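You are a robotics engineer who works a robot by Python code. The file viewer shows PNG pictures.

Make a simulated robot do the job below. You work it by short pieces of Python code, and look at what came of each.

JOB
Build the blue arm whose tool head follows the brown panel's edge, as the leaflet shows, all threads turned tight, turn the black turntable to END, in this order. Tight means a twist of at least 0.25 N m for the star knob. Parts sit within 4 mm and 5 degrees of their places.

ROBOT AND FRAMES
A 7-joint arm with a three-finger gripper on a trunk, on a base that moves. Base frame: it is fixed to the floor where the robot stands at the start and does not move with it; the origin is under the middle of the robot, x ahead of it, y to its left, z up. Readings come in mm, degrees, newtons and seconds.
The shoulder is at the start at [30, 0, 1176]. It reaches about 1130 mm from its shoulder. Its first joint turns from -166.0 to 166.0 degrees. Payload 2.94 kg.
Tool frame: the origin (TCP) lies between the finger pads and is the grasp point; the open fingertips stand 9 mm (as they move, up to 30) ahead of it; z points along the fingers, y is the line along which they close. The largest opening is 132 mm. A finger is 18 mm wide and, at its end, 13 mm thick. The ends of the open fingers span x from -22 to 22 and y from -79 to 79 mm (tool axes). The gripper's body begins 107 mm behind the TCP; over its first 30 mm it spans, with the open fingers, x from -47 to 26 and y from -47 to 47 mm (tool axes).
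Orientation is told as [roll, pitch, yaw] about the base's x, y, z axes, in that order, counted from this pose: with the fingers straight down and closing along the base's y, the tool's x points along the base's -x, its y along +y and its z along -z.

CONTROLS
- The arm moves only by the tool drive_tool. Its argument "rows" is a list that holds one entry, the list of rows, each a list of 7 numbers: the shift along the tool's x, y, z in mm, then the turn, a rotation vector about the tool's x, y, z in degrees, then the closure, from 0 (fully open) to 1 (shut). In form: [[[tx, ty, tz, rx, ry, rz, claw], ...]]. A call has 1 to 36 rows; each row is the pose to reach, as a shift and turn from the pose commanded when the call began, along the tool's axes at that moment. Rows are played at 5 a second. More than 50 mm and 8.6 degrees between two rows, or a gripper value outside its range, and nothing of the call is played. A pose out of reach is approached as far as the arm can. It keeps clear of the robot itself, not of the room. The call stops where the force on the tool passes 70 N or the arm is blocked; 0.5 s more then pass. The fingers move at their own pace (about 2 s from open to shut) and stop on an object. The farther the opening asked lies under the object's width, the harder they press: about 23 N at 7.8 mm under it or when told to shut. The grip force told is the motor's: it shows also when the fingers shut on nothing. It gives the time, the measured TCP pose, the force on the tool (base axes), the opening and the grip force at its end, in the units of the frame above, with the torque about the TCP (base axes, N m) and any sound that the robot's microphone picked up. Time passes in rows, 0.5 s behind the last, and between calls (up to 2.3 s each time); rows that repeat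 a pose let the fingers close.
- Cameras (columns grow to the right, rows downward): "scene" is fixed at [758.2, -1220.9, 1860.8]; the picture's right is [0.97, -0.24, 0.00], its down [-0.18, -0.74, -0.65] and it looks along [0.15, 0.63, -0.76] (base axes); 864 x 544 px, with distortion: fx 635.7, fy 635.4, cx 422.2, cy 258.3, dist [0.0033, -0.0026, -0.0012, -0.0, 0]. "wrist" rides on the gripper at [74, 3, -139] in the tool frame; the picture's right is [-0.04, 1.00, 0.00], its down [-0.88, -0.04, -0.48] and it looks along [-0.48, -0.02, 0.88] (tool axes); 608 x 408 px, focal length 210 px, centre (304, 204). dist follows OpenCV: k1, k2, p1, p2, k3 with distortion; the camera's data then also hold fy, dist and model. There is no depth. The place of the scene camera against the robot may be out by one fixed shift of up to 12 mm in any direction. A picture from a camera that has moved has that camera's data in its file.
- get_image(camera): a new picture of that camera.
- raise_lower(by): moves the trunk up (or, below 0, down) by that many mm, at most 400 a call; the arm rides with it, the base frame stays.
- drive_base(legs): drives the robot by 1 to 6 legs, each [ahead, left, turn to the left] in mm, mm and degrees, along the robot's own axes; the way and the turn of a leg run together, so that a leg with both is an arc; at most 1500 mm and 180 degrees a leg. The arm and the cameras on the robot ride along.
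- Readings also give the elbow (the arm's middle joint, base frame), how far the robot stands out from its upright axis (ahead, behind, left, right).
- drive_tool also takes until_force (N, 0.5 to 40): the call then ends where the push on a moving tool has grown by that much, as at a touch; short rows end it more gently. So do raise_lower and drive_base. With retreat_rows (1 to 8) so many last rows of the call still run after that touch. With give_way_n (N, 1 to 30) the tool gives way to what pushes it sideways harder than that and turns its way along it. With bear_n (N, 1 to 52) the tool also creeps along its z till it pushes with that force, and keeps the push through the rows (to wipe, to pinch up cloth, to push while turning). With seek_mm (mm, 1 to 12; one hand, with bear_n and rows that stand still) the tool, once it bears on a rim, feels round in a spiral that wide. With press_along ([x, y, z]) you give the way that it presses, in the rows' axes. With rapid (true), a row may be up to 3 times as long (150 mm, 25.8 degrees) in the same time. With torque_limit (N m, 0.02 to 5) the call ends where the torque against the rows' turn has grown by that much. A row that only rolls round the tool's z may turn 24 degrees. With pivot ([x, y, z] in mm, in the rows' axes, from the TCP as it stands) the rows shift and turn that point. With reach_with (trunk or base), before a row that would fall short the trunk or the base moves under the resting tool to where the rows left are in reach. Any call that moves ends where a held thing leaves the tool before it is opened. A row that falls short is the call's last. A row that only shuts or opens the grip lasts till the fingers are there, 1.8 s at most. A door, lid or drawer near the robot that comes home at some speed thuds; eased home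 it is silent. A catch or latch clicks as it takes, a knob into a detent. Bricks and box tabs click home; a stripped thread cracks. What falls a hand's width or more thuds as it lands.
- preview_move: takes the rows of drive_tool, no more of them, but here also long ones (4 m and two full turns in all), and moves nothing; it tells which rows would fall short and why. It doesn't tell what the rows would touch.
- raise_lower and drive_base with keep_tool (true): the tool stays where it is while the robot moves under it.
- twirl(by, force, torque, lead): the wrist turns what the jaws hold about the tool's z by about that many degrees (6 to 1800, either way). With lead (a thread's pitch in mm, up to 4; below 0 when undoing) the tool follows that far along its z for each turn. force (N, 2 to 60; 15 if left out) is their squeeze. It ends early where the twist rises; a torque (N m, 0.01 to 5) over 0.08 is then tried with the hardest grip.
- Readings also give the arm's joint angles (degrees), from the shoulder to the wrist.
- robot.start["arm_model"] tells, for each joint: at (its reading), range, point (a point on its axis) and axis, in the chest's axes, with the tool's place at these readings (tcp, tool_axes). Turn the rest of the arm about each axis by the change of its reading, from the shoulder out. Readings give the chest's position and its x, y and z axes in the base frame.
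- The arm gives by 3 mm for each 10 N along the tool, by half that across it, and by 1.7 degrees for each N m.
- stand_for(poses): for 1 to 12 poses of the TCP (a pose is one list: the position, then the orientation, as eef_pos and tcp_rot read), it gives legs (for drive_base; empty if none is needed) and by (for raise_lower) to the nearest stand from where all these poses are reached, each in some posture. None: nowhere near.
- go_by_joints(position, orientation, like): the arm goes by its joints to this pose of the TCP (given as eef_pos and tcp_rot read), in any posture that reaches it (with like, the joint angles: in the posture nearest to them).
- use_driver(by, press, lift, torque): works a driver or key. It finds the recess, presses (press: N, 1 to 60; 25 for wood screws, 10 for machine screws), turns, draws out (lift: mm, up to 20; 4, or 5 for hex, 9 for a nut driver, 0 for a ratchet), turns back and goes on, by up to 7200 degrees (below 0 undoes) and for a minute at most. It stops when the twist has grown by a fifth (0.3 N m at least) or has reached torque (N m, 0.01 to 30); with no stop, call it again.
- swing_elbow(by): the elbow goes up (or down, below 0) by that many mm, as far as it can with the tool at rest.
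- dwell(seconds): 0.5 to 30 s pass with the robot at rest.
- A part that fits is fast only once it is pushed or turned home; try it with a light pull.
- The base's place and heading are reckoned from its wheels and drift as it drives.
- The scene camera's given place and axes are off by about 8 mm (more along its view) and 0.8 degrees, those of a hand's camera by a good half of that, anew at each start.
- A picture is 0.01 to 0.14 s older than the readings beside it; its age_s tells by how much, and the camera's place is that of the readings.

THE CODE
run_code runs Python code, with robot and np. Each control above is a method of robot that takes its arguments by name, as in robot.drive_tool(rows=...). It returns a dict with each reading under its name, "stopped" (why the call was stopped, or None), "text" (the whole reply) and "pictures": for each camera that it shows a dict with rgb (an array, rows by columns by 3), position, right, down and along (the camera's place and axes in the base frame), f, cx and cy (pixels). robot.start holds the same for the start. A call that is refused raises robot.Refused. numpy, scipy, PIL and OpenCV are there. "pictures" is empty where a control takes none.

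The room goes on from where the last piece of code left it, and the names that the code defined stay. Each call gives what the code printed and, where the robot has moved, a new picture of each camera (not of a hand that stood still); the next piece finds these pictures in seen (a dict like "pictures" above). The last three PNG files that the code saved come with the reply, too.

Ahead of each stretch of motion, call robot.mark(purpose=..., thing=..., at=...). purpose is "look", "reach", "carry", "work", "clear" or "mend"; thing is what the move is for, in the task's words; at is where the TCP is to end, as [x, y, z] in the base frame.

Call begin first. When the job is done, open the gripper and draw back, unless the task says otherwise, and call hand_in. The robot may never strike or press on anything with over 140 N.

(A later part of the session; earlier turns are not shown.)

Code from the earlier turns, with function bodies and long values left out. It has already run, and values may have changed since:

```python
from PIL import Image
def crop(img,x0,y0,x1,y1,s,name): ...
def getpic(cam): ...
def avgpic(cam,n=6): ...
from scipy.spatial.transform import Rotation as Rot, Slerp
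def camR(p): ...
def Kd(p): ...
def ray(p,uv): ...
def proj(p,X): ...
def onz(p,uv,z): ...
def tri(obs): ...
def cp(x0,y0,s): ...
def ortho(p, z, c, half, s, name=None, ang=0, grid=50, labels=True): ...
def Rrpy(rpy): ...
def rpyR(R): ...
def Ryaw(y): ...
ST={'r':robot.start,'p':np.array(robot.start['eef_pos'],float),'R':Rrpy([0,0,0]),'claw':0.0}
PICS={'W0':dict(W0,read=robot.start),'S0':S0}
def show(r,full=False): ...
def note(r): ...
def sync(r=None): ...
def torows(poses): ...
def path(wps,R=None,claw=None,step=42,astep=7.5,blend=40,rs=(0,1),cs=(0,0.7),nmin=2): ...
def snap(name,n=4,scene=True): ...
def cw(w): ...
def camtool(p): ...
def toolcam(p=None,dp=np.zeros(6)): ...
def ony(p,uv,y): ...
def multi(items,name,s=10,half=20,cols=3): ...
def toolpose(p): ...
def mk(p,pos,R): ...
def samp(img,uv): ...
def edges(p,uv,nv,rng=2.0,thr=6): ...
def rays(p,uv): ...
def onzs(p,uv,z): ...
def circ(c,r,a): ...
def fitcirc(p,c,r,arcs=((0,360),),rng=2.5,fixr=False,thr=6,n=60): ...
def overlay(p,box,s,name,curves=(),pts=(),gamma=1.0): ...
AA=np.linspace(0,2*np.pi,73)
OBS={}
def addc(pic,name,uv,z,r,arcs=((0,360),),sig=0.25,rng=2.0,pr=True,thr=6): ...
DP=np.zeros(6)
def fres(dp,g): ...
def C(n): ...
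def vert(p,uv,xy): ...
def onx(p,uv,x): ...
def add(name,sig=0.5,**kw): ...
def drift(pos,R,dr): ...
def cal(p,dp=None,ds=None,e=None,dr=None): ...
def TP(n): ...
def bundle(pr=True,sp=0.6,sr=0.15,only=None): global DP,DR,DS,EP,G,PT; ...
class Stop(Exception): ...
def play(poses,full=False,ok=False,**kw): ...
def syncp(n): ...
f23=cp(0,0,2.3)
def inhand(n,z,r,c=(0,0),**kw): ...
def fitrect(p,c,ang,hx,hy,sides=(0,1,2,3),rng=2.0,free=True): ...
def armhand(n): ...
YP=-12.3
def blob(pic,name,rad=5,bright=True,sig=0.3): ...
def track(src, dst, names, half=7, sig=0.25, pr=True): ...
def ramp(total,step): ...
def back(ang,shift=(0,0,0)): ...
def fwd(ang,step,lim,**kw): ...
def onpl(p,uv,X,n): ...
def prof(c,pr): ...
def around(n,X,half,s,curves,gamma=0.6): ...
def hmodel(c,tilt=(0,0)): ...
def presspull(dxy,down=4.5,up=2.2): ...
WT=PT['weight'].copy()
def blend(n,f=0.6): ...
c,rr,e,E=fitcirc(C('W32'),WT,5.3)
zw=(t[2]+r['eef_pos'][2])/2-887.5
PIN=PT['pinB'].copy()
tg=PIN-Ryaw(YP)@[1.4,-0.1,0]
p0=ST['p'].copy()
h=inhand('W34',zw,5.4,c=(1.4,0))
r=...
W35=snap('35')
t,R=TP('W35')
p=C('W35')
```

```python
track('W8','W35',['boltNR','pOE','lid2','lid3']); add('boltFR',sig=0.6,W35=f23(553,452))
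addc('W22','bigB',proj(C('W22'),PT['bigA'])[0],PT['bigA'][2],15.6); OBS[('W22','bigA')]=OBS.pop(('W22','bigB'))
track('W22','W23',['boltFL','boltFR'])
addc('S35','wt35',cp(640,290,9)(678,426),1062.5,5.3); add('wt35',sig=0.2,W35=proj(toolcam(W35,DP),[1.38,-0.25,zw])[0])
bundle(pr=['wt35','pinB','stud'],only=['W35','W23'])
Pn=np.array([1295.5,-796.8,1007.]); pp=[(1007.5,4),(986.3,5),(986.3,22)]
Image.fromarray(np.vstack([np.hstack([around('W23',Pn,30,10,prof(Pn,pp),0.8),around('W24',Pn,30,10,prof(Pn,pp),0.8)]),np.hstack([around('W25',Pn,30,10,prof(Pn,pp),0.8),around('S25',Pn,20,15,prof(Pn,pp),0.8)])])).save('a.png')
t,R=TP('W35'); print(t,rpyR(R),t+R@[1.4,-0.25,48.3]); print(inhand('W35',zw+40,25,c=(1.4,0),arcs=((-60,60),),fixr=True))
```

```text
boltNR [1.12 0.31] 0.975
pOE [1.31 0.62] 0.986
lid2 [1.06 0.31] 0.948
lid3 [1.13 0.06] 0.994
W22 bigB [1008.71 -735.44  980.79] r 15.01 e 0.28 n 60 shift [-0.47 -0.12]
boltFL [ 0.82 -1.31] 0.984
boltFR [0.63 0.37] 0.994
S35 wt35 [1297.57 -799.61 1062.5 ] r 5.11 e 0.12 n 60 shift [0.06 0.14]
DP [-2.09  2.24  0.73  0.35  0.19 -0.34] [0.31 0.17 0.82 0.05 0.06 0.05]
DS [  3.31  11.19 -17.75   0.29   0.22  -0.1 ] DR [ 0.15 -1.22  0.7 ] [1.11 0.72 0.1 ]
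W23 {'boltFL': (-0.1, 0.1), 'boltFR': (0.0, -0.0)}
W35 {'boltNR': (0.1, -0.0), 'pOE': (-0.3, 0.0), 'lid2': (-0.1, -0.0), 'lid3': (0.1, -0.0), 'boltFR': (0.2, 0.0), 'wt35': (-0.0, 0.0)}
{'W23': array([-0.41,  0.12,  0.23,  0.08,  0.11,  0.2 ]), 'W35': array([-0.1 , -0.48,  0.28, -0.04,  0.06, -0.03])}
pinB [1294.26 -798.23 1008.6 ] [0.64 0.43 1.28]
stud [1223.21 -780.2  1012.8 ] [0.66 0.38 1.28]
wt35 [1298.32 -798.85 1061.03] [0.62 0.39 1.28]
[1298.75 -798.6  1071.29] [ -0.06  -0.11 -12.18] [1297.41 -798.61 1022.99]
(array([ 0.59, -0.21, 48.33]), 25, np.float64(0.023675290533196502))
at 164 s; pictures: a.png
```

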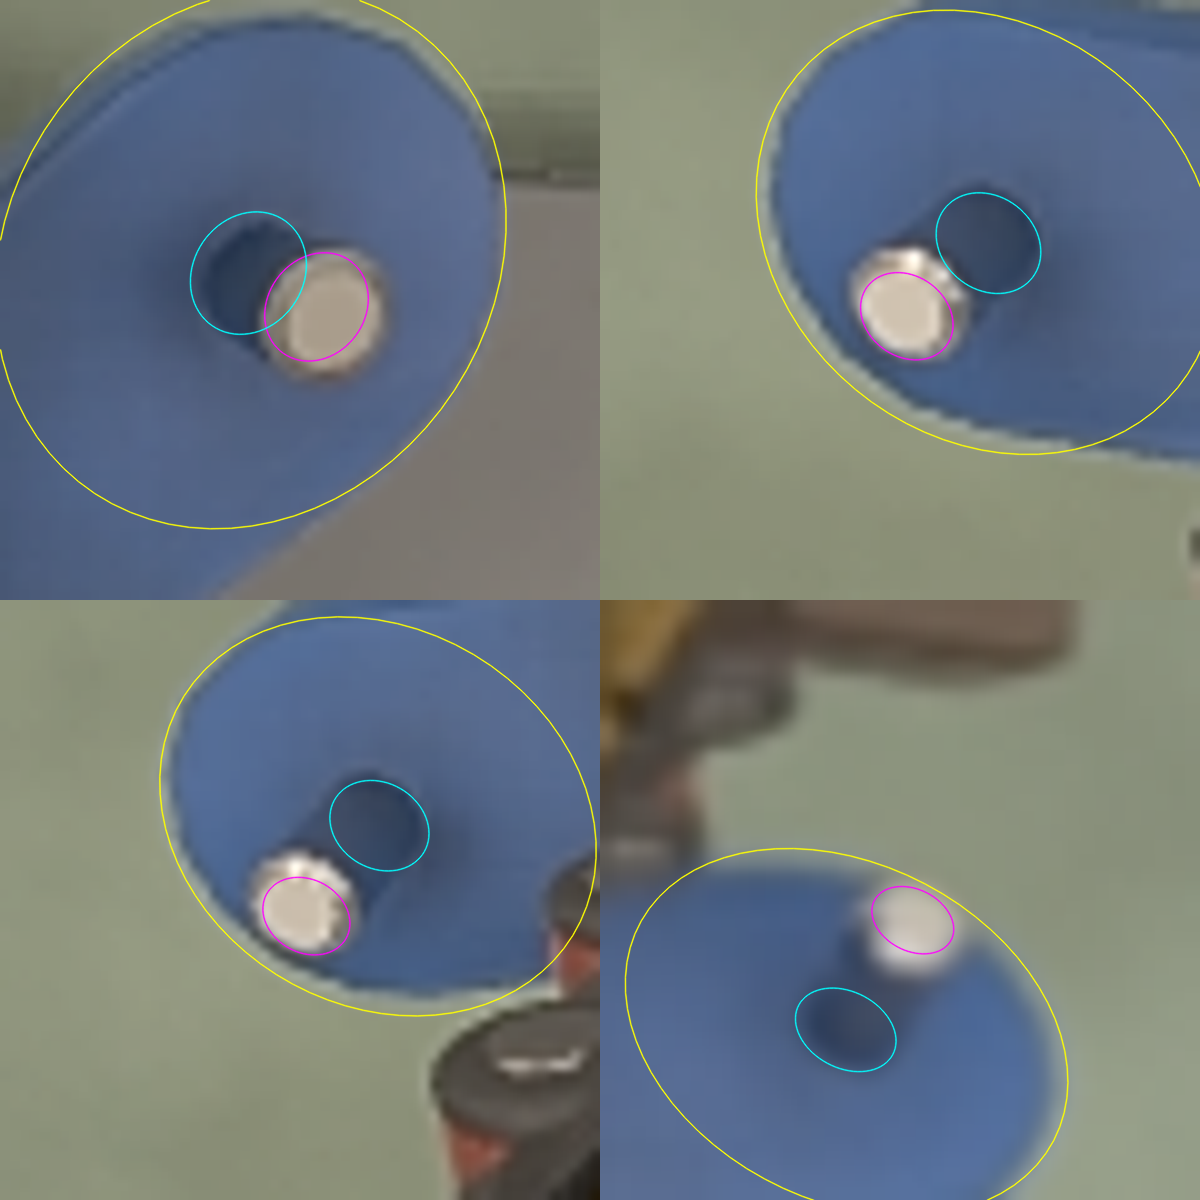

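```python
syncp('W35')
d=np.array([-2.3,1.4,0]); p0=ST['p'].copy()
r=play(path([p0+d+[0,0,-8],[p0[0]+d[0],p0[1]+d[1],1029]],step=3,blend=2),ok=True,until_force=6)
W36=snap('36'); t,R=TP('W36'); print(t,rpyR(R)); print(inhand('W36',zw,5.4,c=(1.4,0)))
overlay(toolcam(W36,DP),(244,120,364,240),8,'b.png');
crop(PICS['S36']['rgb'],640,290,750,400,9,'c.png')
```

```text
at [1298.75 -798.6  1071.29] [ -0.06  -0.11 -12.18]
t 167.8 pos [1296.7, -796.9, 1034.4] rot [0.0, -0.2, -12.2] F [1.3, 1.0, -2.4] T [0.1, -0.06, -0.02] w 48.9 gf 22.6 J [8.2, 50.7, 11.5, 44.1, 0.1, 73.2, 5.1] stopped stopped in row 17: the force on the tool changed by as much as was asked; the commanded pose now lies on the row's line, as far along as the tool got
    stopped in row 17: the force on the tool changed by as much as was asked; the commanded pose now lies on the row's line, as far along as the tool got
[1297.22 -798.19 1033.75] [  0.09  -0.12 -12.08]
(array([ 1.24, -0.32,  8.33]), np.float64(5.531311232339984), np.float64(0.08304526543885693))
at 168 s; pictures: scene, wrist, b.png, c.png
```

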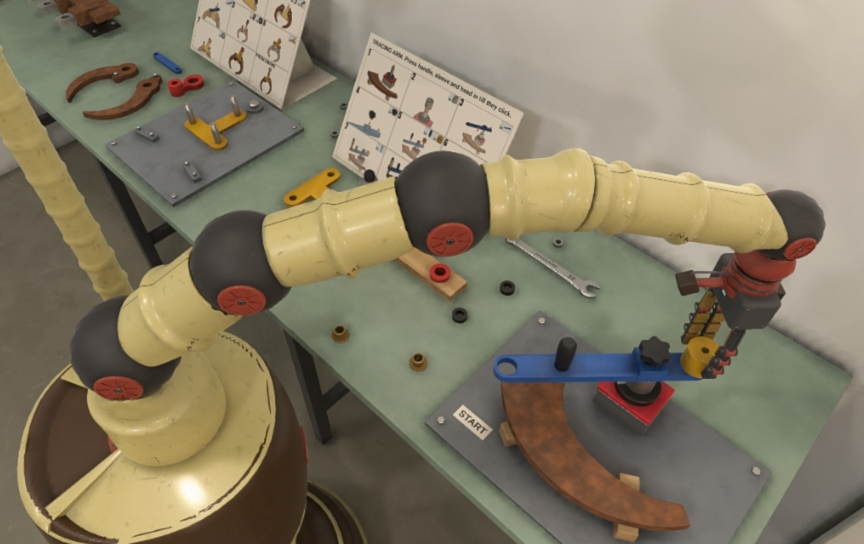

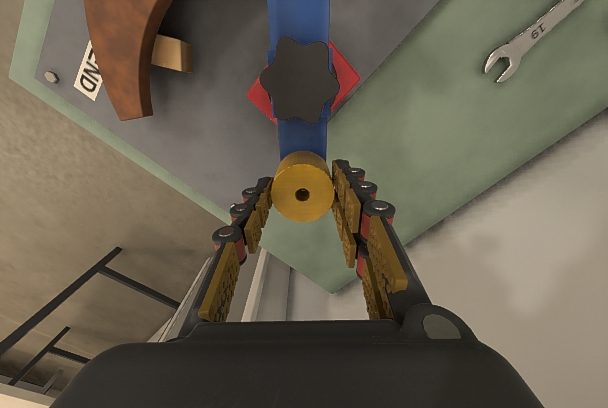

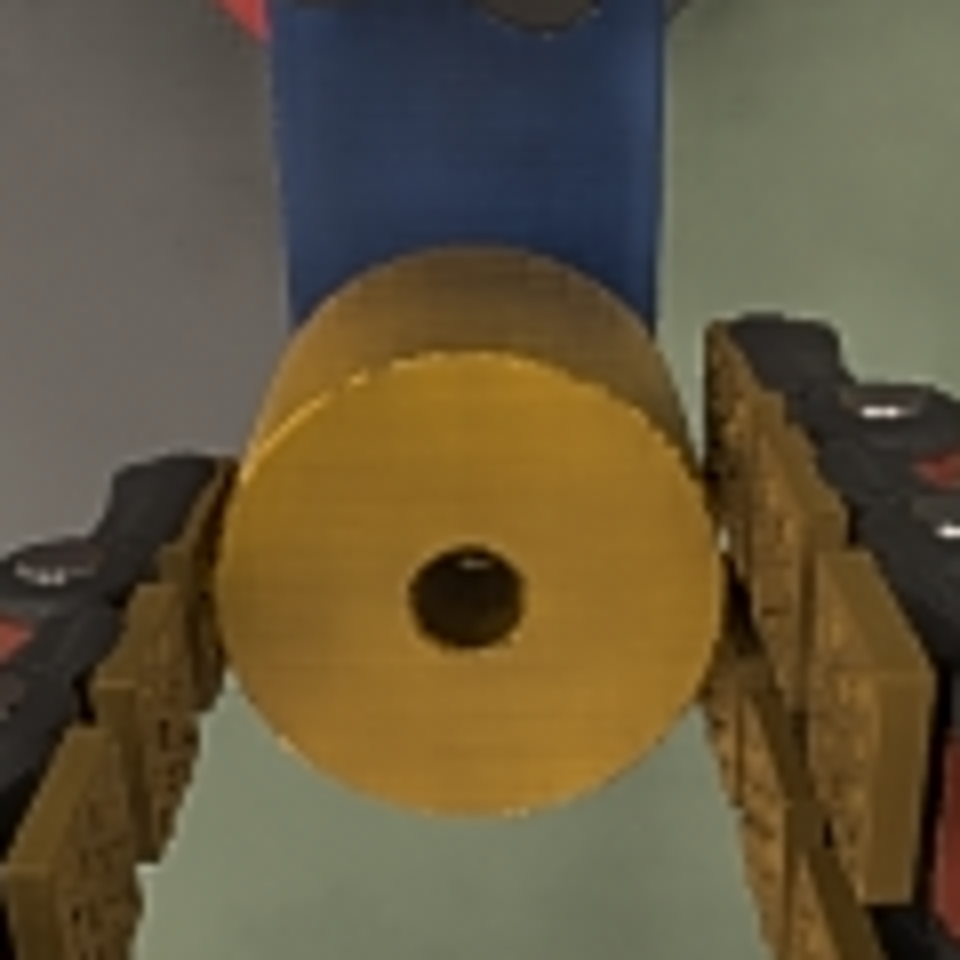

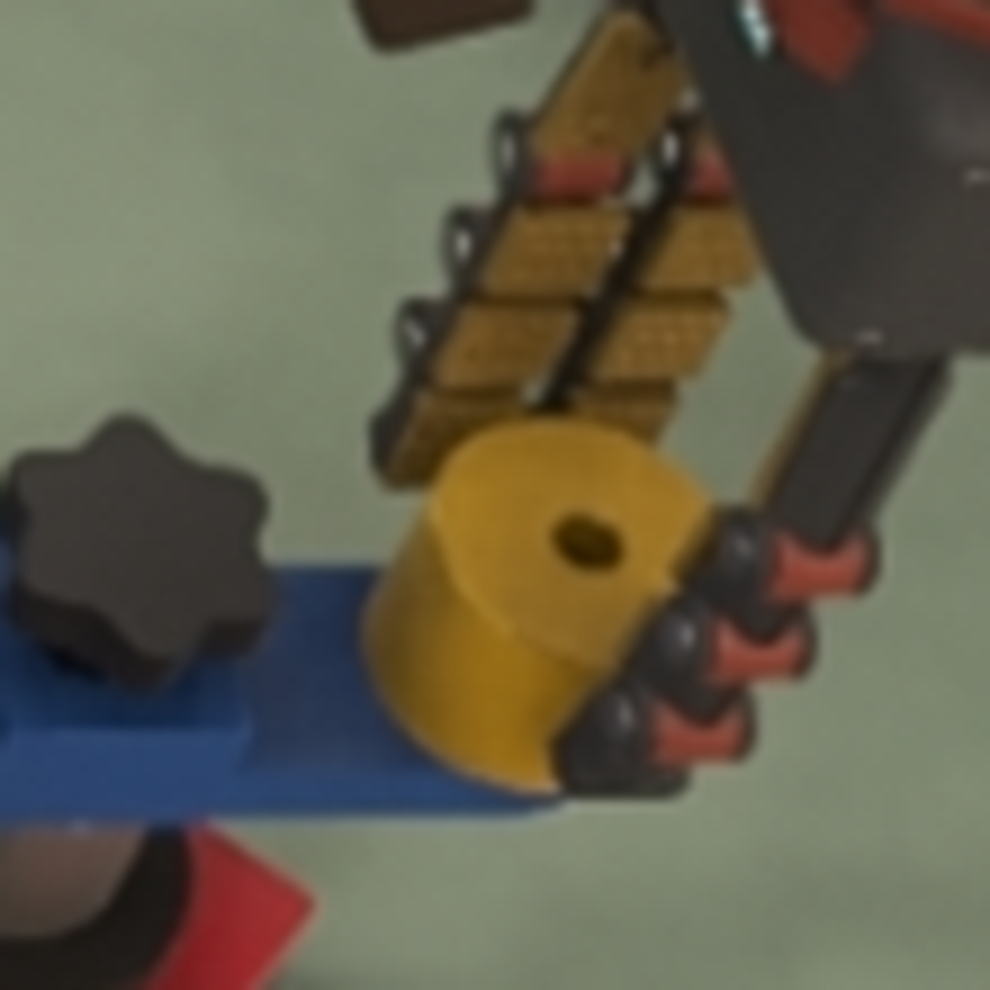

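```python
robot.mark(purpose='clear',thing='yellow weight',at=[1297,-798,1090])
ST['p']=np.array([1296.8,-797.6,1034.8]); ST['R']=Rrpy([0.02,-0.12,-12.15]); p0=ST['p'].copy()
r=play([(p0,ST['R'],cw(68))])
SL=PT['sleeve'].copy(); print(SL)
robot.mark(purpose='reach',thing='red sleeve',at=[978,-440,900])
r=play(path([[p0[0],p0[1],1100],[1170,-620,1080],[SL[0],SL[1],1000],[SL[0],SL[1],935]],R=Ryaw(25),claw=cw(64),cs=(0.3,0.7),blend=45,step=47,rs=(0.1,0.9)))
W37=snap('37')
p=C('W37'); print(TP('W37')[0],rpyR(TP('W37')[1])); print(fitcirc(p,SL,11.3,rng=3)[:3],fitcirc(p,SL,22,arcs=((-60,110),),rng=3)[:3])
overlay(p,(0,0,608,408),2.3,'a.png',[circ(SL,22,AA)],[proj(p,[PT[k] for k in ['T1','T2','T3','ring1','ring2','rk1','rk2','boltFL']])]);
crop(PICS['S37']['rgb'],480,280,740,450,5,'c.png')
```

```text
t 169.5 pos [1295.8, -796.5, 1031.9] rot [0.0, -0.1, -12.3] F [-0.3, 0.8, 0.6] T [0.03, 0.01, 0.03] w 68.0 gf 0.0 J [8.1, 50.7, 11.6, 44.2, 0.1, 73.1, 5.2] stopped None
    mean force: [0.31, 0.56, -0.42]
[ 977.42 -439.32  878.82]
t 173.7 pos [977.1, -438.4, 933.2] rot [-0.2, 0.3, 24.6] F [-0.6, -0.6, -0.2] T [0.0, 0.03, 0.0] w 65.0 gf 0.0 J [-27.3, 14.7, 35.9, 91.0, -0.1, 38.4, 4.0] stopped None
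[ 977.75 -438.07  932.81] [ 0.02  0.23 24.62]
(array([ 977.75, -438.66,  878.82]), np.float64(11.620991044222274), np.float64(0.10706733105276722)) (array([ 977.97, -438.57,  878.82]), np.float64(20.89859899617637), np.float64(0.09903601226335468))
at 174 s; pictures: scene, wrist, a.png, c.png
```

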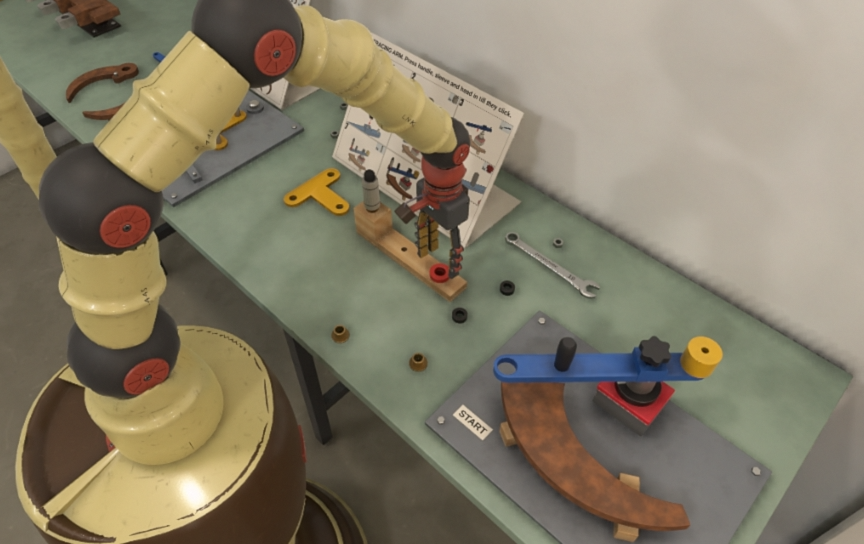

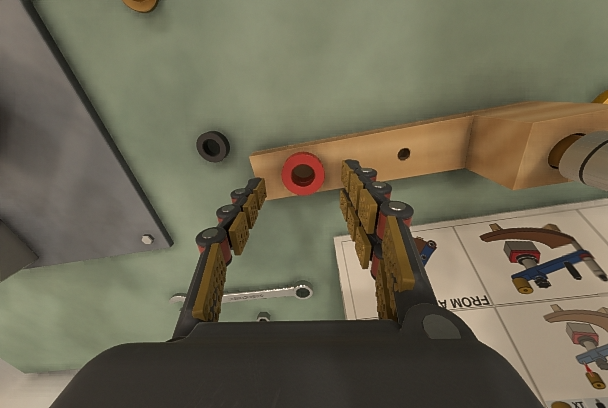

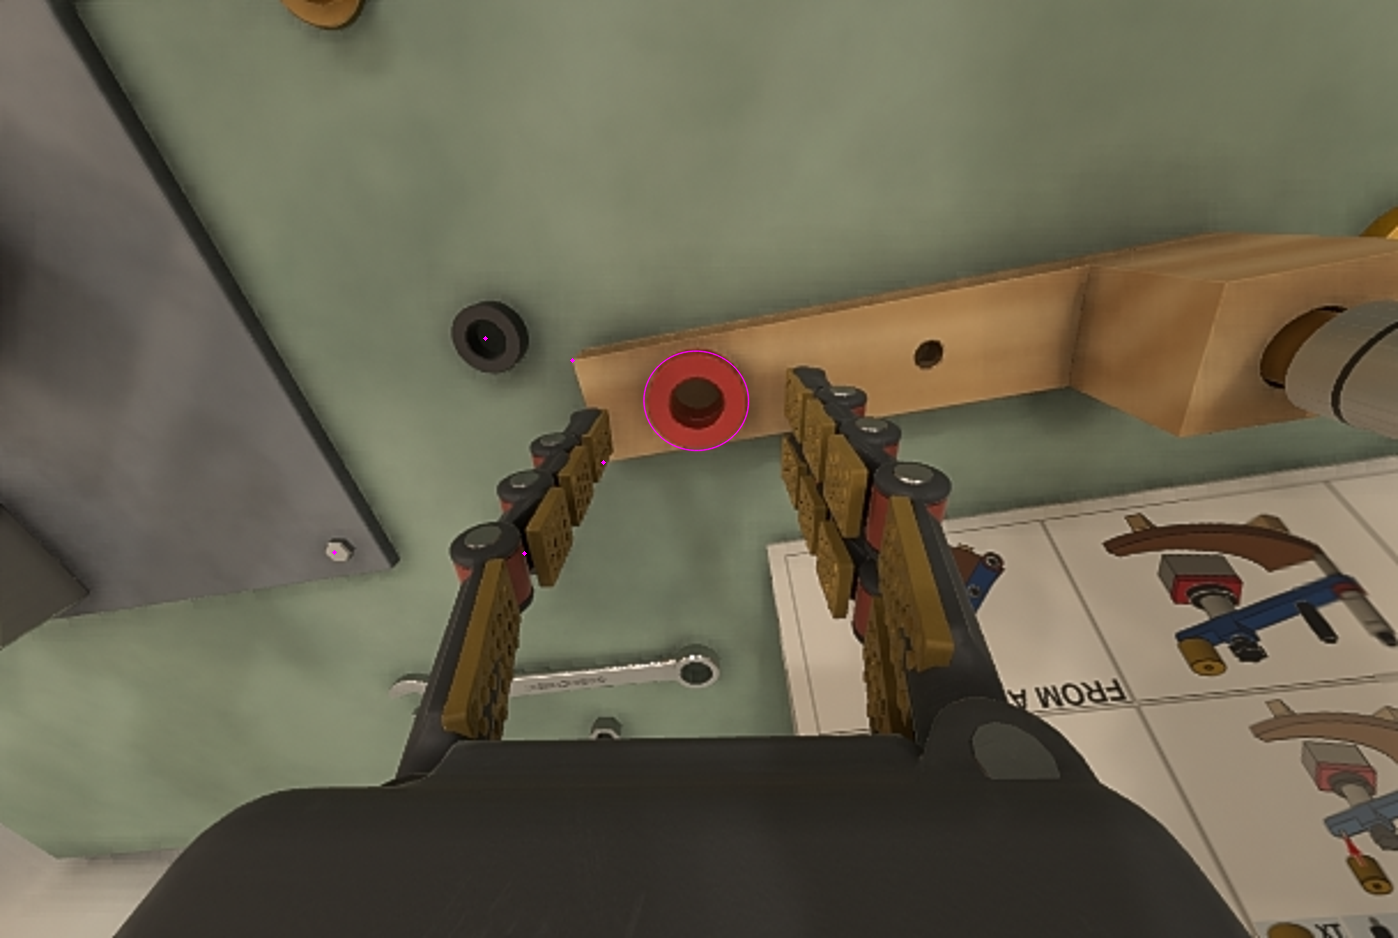

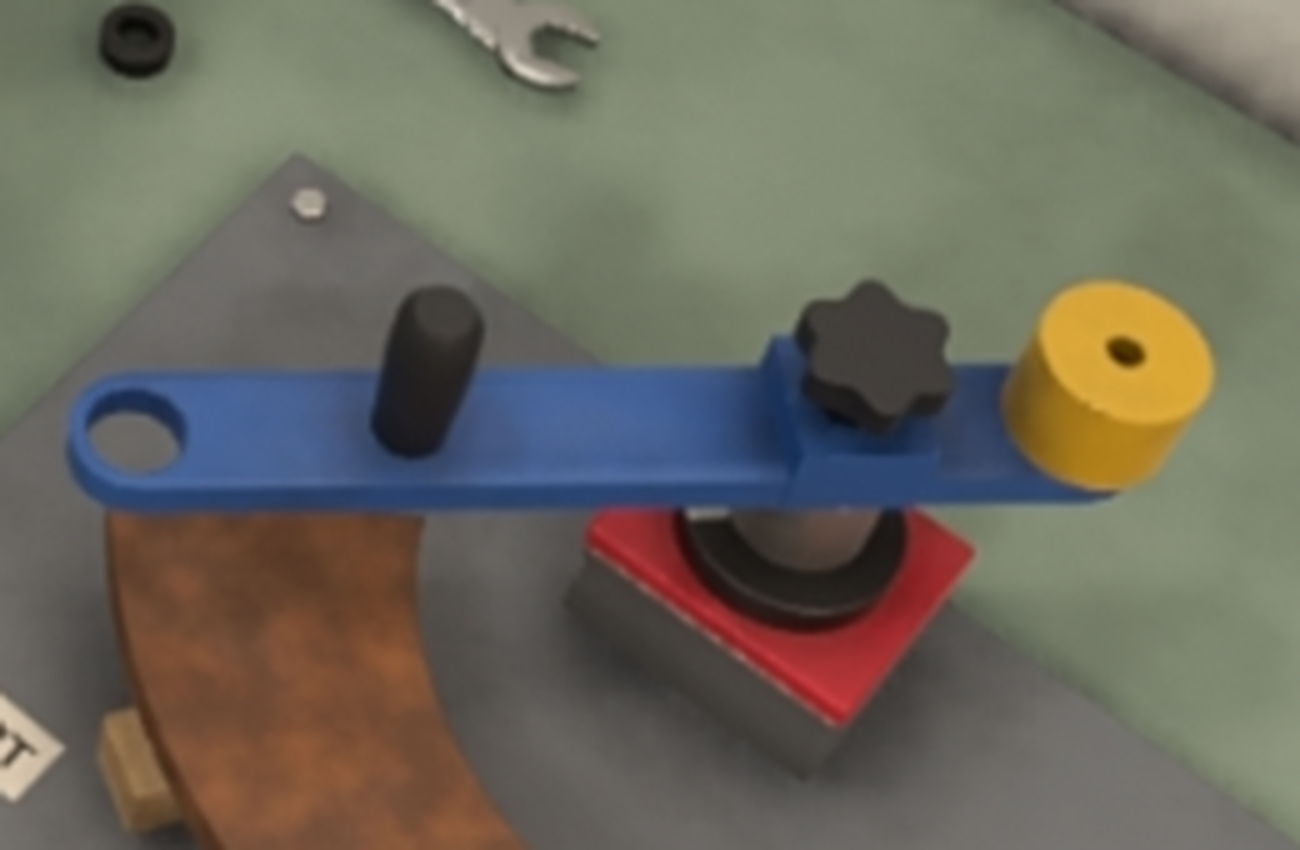

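```python
print(PT['rk1'],PT['rk2'])
blend('W37')
tg=np.array([977.8,-438.6,899.8])
r=play(path([tg+[0,0,18],tg],R=Ryaw(25),step=11,blend=8)+[(tg,Ryaw(25),1.0)])
W38=snap('38'); t,R=TP('W38'); print(t,rpyR(R)); zs=(t[2]+r['eef_pos'][2])/2-878.8
print(inhand('W38',zs,11.5),inhand('W38',zs,21,arcs=((110,250),)))
overlay(toolcam(W38,DP),(254,130,354,230),9,'b.png');
```

```text
[ 984.   -493.97  867.63] [1025.68 -467.29  867.58]
t 176.7 pos [977.2, -437.7, 899.9] rot [0.0, 0.0, 25.2] F [-0.4, -1.5, 2.2] T [0.04, -0.02, -0.01] w 41.3 gf 22.3 J [-27.3, 17.2, 37.4, 90.3, 0.0, 34.9, 3.4] stopped None
[ 976.77 -438.16  900.2 ] [ 0.07  0.07 25.16]
(array([-0.13, -0.21, 21.25]), np.float64(11.601263656298656), np.float64(0.09371962983195203)) (array([-0.91, -0.35, 21.25]), np.float64(20.569159111507847), np.float64(0.1199674657379326))
at 177 s; pictures: scene, wrist, b.png
```

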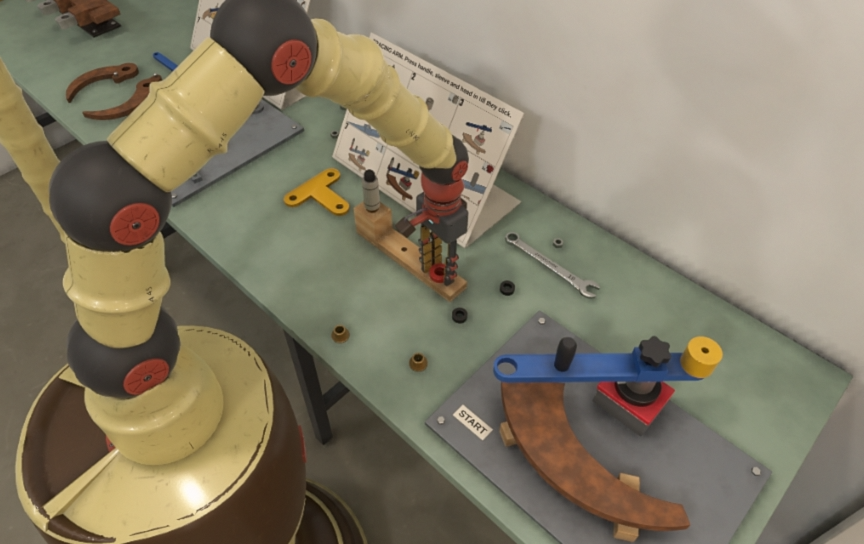

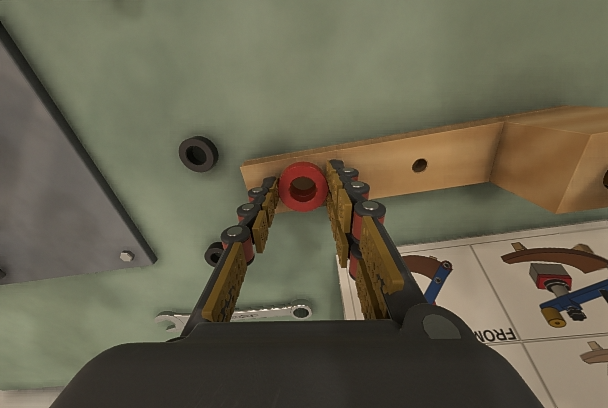

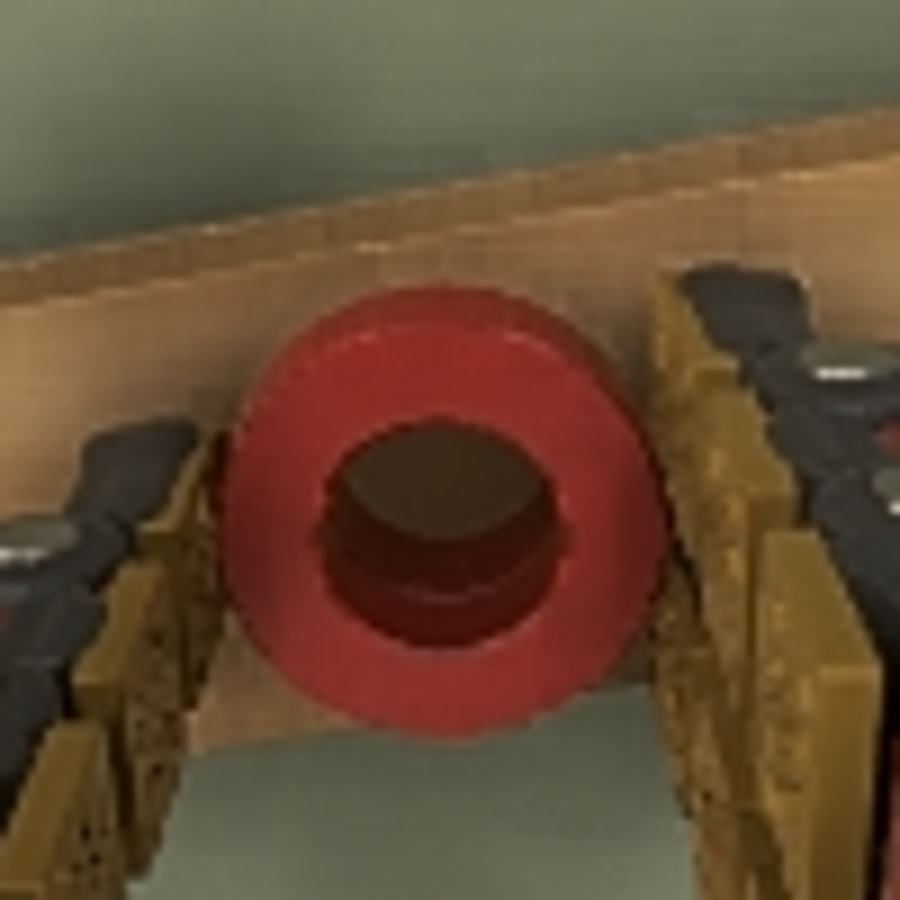

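```python
BG=PT['bigB'].copy(); BG[2]=0
tg=BG-Ryaw(YP)@[-0.3,-0.25,0]
robot.mark(purpose='carry',thing='red sleeve',at=[float(tg[0]),float(tg[1]),1018])
p0=ST['p'].copy()
r=play(path([p0+[0,0,90],[995,-610,1075],tg+[0,0,1075],tg+[0,0,1048]],R=Ryaw(YP),blend=55,step=30,rs=(0.2,0.88)))
W39=snap('39'); t,R=TP('W39'); print(t,rpyR(R)); print(inhand('W39',zs,11.5))
p=C('W39')
overlay(p,(0,0,608,408),2.3,'a.png',[],[proj(p,[PT[k] for k in ['boltFL','boltNR','boltNL','pOE','pIE','ring1','ring2','br2']])])
overlay(p,(254,120,354,220),9,'b.png',[circ(PT['bigB'],15.8,AA),circ(PT['bigB'],21,AA)])
crop(PICS['S39']['rgb'],470,300,570,400,9,'c.png')
```

```text
t 180.5 pos [1008.8, -733.3, 1049.0] rot [0.1, 0.0, -11.8] F [-0.8, 0.3, -0.1] T [0.03, 0.02, -0.01] w 41.3 gf 22.3 J [4.9, 3.1, 31.3, 96.9, 0.2, 48.4, 8.2] stopped None
[1009.72 -731.51 1048.44] [  0.17   0.04 -11.9 ]
(array([-0.79, -0.26, 21.25]), np.float64(11.81616973894689), np.float64(0.12661719754764178))
at 181 s; pictures: scene, wrist, a.png, b.png, c.png
```

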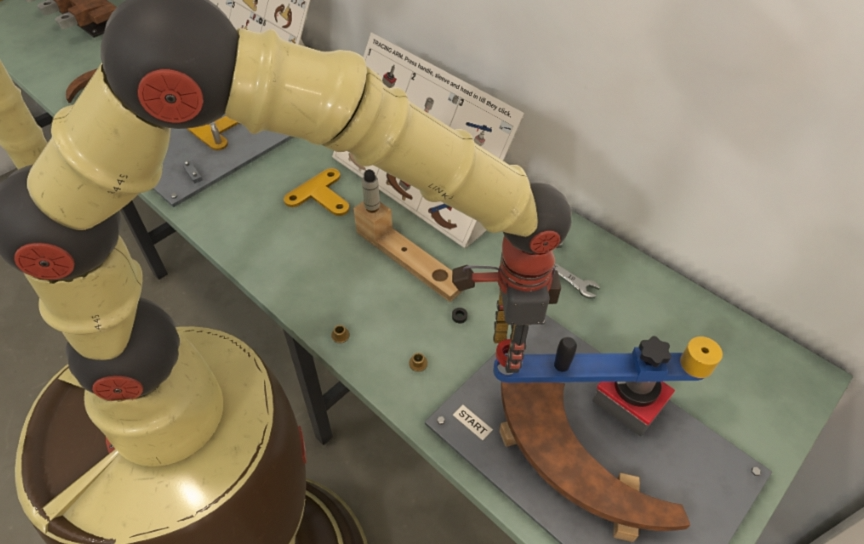

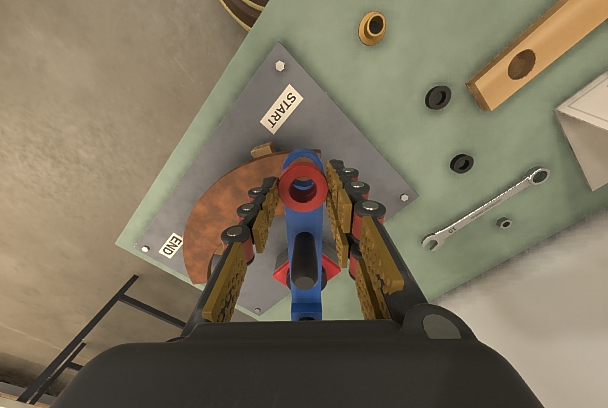

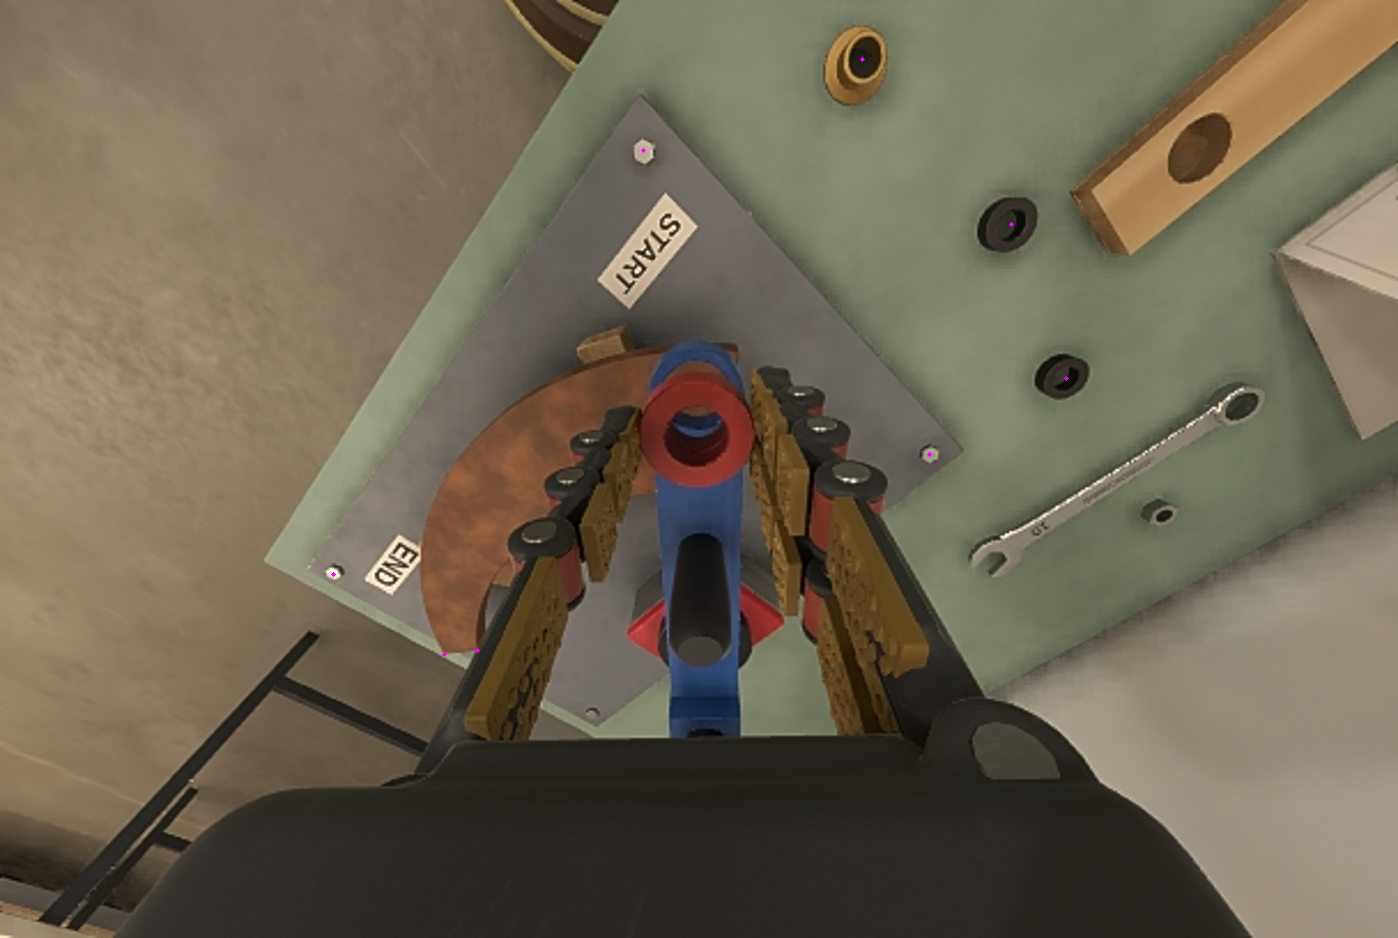

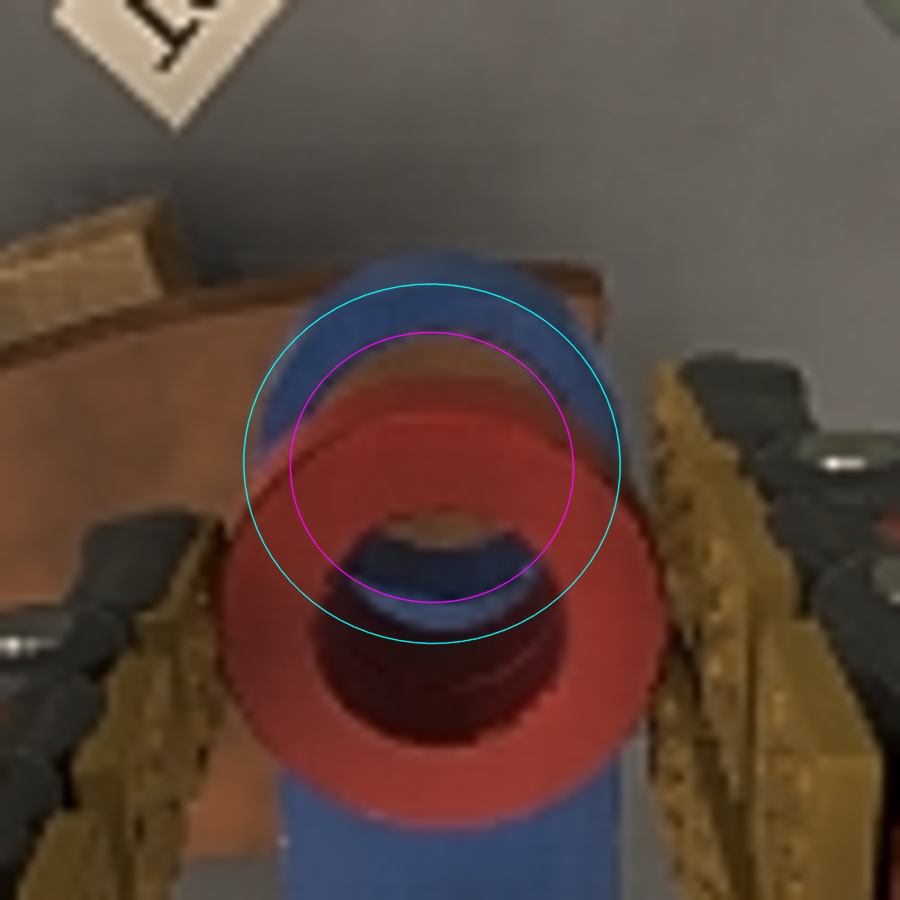

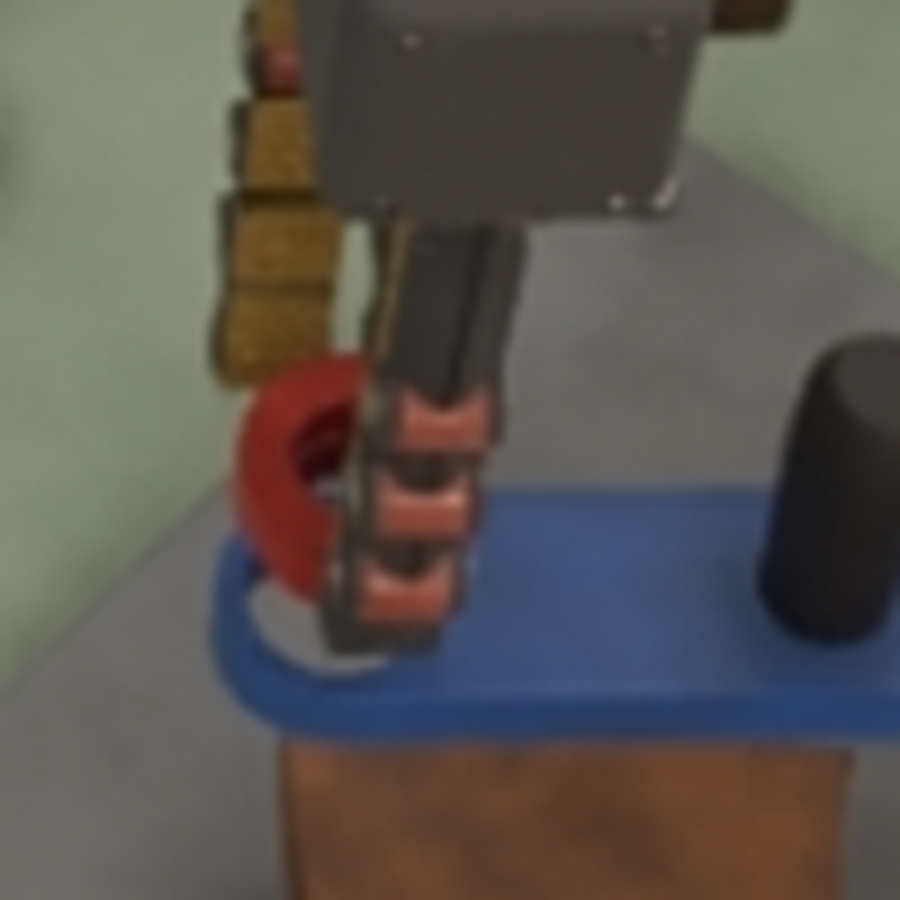

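```python
blob('W39','boltFL',4); blob('W39','boltNR',3); blob('W39','boltNL',5); track('W29','W39',['ring2']); addc('W39','br2',proj(C('W39'),PT['br2'])[0],PT['br2'][2],8.3)
bundle(pr=['bigB'],only=['W39'])
p=C('W39'); B=PT['bigB']+[0.2,1,0]
print('hole near',fitcirc(p,B,15.8,arcs=((115,220),),rng=1.5,fixr=True)[:3])
print('hole far top',fitcirc(p,B,15.8,arcs=((-45,20),),rng=1.5,fixr=True)[:3])
print('both',fitcirc(p,B,15.8,arcs=((115,220),(-45,20)),rng=1.5)[:3])
print('end',fitcirc(p,B-[0,0,15.5],21,arcs=((110,225),),rng=1.5,fixr=True)[:3])
print('sleeve',inhand('W39',zs,21,arcs=((110,250),),fixr=True),inhand('W39',zs+11.3,21,arcs=((-60,60),),fixr=True),inhand('W39',zs+27,11.5,arcs=((140,220),),fixr=True))
t,R=TP('W39'); print(t,rpyR(R),t+R@[-0.4,-0.3,48])
```

```text
W39 boltFL [404.33 197.44] None
W39 boltNR [144.37 248.99] None
W39 boltNL [279.54  65.41] None
ring2 [ 0.31 -0.31] 0.901
W39 br2 [ 893.34 -614.28  866.72] r 8.51 e 0.09 n 60 shift [ 1.09 -0.61]
DP [-2.11  2.27  0.75  0.35  0.2  -0.33] [0.31 0.17 0.82 0.05 0.06 0.05]
DS [  3.25  11.23 -17.77   0.29   0.23  -0.1 ] DR [ 0.24 -1.19  0.7 ] [1.11 0.72 0.1 ]
W39 {'boltFL': (-0.2, -0.1), 'boltNR': (0.1, 0.1), 'boltNL': (0.1, -0.2), 'ring2': (0.0, 0.1), 'br2': (-0.1, 0.0)}
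{'W39': array([ 0.06, -0.35, -0.26, -0.04, -0.01,  0.04])}
bigB [1009.01 -732.89  985.79] [0.37 0.33 0.95]
hole near (array([1009.75, -732.22,  985.79]), 15.8, np.float64(0.2448542606735824))
hole far top (array([1009.47, -731.91,  985.79]), 15.8, np.float64(0.09876435564245512))
both (array([1009.58, -732.2 ,  985.79]), np.float64(15.642141162792703), np.float64(0.17701957445307315))
end (array([1009.55, -732.3 ,  970.29]), 21, np.float64(0.13028415284274075))
sleeve (array([-0.62,  0.16, 21.25]), 21, np.float64(0.1252737408306963)) (array([-0.53, -0.11, 32.55]), 21, np.float64(0.18164497589995854)) (array([-1.08, -0.16, 48.25]), 11.5, np.float64(0.09865551665855143))
[1009.78 -731.86 1048.18] [  0.13   0.02 -11.87] [1010.11 -732.12 1000.18]
at 181 s; pictures: none, as the robot has not moved
```

```python
syncp('W39')
d=np.array([-0.6,-0.1,0]); p0=ST['p'].copy()
r=play(path([p0+d+[0,0,-7],[p0[0]+d[0],p0[1]+d[1],1012]],step=3,blend=2),ok=True,until_force=8)
W40=snap('40'); t,R=TP('W40'); print(t,rpyR(R)); print(inhand('W40',zs,21,arcs=((110,250),),fixr=True))
overlay(C('W40'),(254,120,354,220),9,'b.png')
crop(PICS['S40']['rgb'],470,300,570,400,9,'c.png')
```

```text
at [1009.78 -731.86 1048.18] [  0.13   0.02 -11.87]
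t 184.0 pos [1007.1, -732.9, 1018.8] rot [0.0, 0.0, -11.8] F [0.4, 0.1, 2.0] T [-0.03, 0.0, 0.04] w 41.3 gf 22.2 J [4.9, 4.6, 33.0, 97.2, 0.1, 44.9, 8.1] stopped stopped in row 15: the force on the tool changed by as much as was asked; the commanded pose now lies on the row's line, as far along as the tool got
    heard: snap | stopped in row 15: the force on the tool changed by as much as was asked; the commanded pose now lies on the row's line, as far along as the tool got
[1008.76 -732.91 1016.91] [  0.15   0.07 -11.88]
(array([-0.56, -0.17, 21.25]), 21, np.float64(0.10416064180094509))
at 184 s; pictures: scene, wrist, b.png, c.png
```

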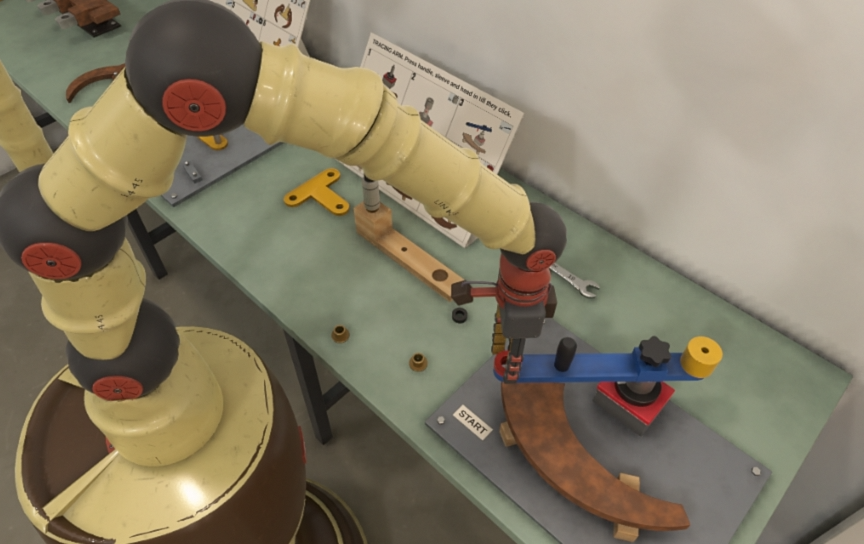

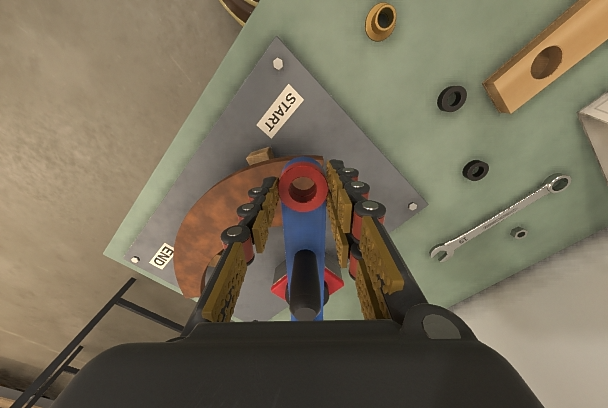

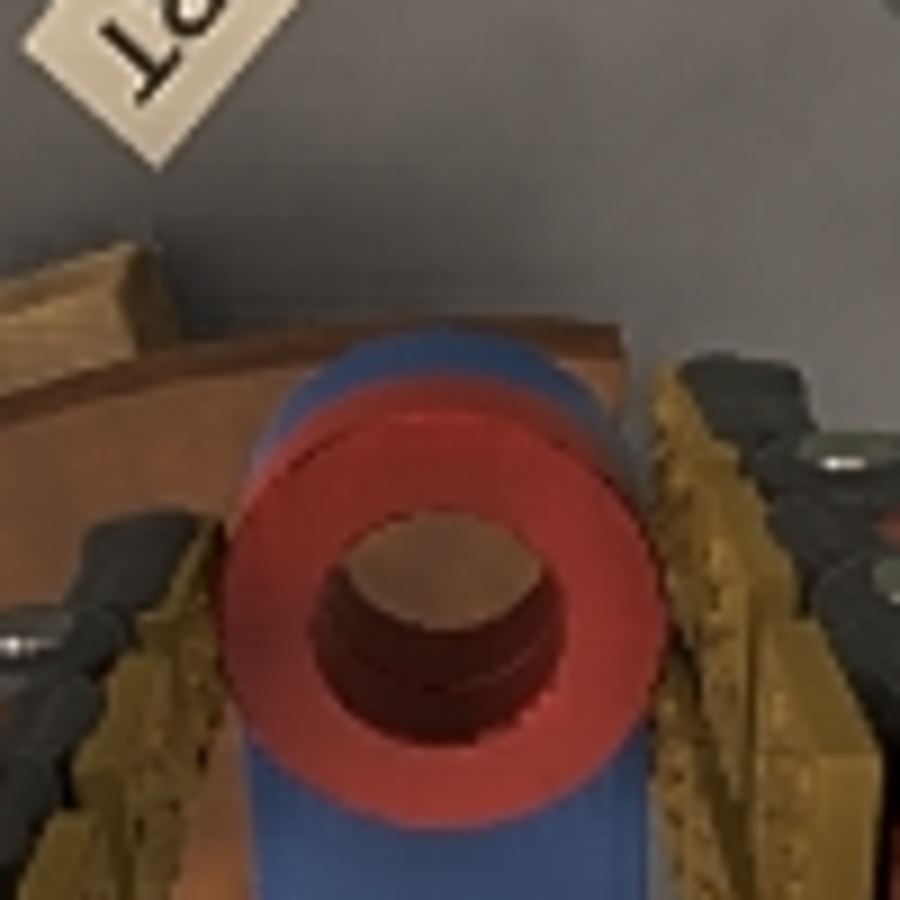

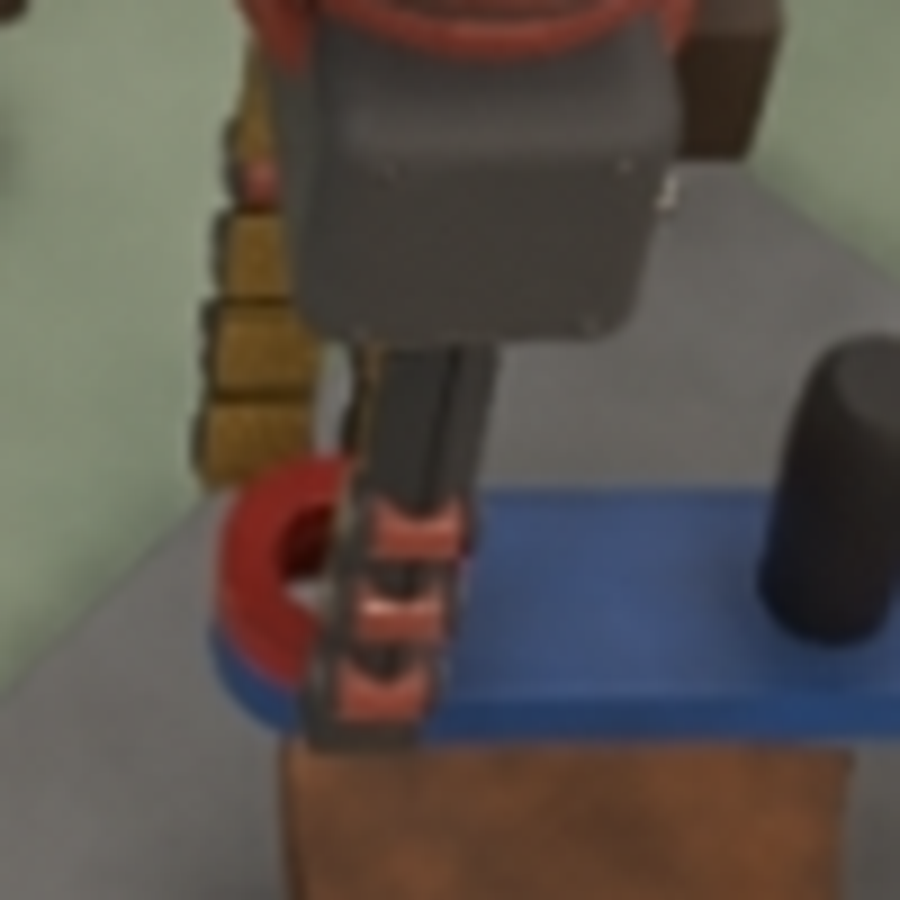

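```python
robot.mark(purpose='work',thing='red sleeve',at=[1009,-732,1018])
ST['p']=np.array([1009.0,-732.3,1017.3])
presspull((0,0),down=3,up=4.3)
W41=snap('41'); print(inhand('W41',zs,21,arcs=((110,250),),fixr=True))
HD=PT['head'].copy(); print(HD)
hp=[(HD[2],9),(HD[2]-20,12),(HD[2]-20,14),(HD[2]-30,17),(945,17),(928,17),(920,11)]
M=HD-[0,0,45]
Image.fromarray(np.vstack([np.hstack([around('W27',M,60,5,prof(HD,hp),0.8),around('W28',M,100,3,prof(HD,hp),0.8)]),np.hstack([around('W3',M,40,7.5,prof(HD,hp),0.8),around('S0',M,30,10,prof(HD,hp),0.8)])])).save('a.png')
crop(W37['rgb'],440,80,608,330,5,'b.png')
```

```text
t 184.8 pos [1007.0, -732.9, 1018.7] rot [0.0, -0.1, -11.8] F [1.7, -0.3, 6.5] T [-0.02, 0.05, 0.01] w 41.3 gf 22.3 J [4.9, 4.6, 33.1, 97.2, 0.1, 44.8, 8.1] stopped None
t 186.1 pos [1007.1, -732.9, 1018.9] rot [0.0, 0.0, -11.8] F [2.0, 0.1, -9.5] T [-0.03, -0.04, 0.02] w 41.3 gf 22.0 J [4.9, 4.3, 33.1, 97.4, 0.1, 44.8, 8.1] stopped None
    mean force: [1.51, -0.33, -8.67]
(array([-0.56, -0.21, 21.25]), 21, np.float64(0.10174917246411042))
[ 873.13 -279.61 1020.03]
at 186 s; pictures: scene, wrist, a.png, b.png
```

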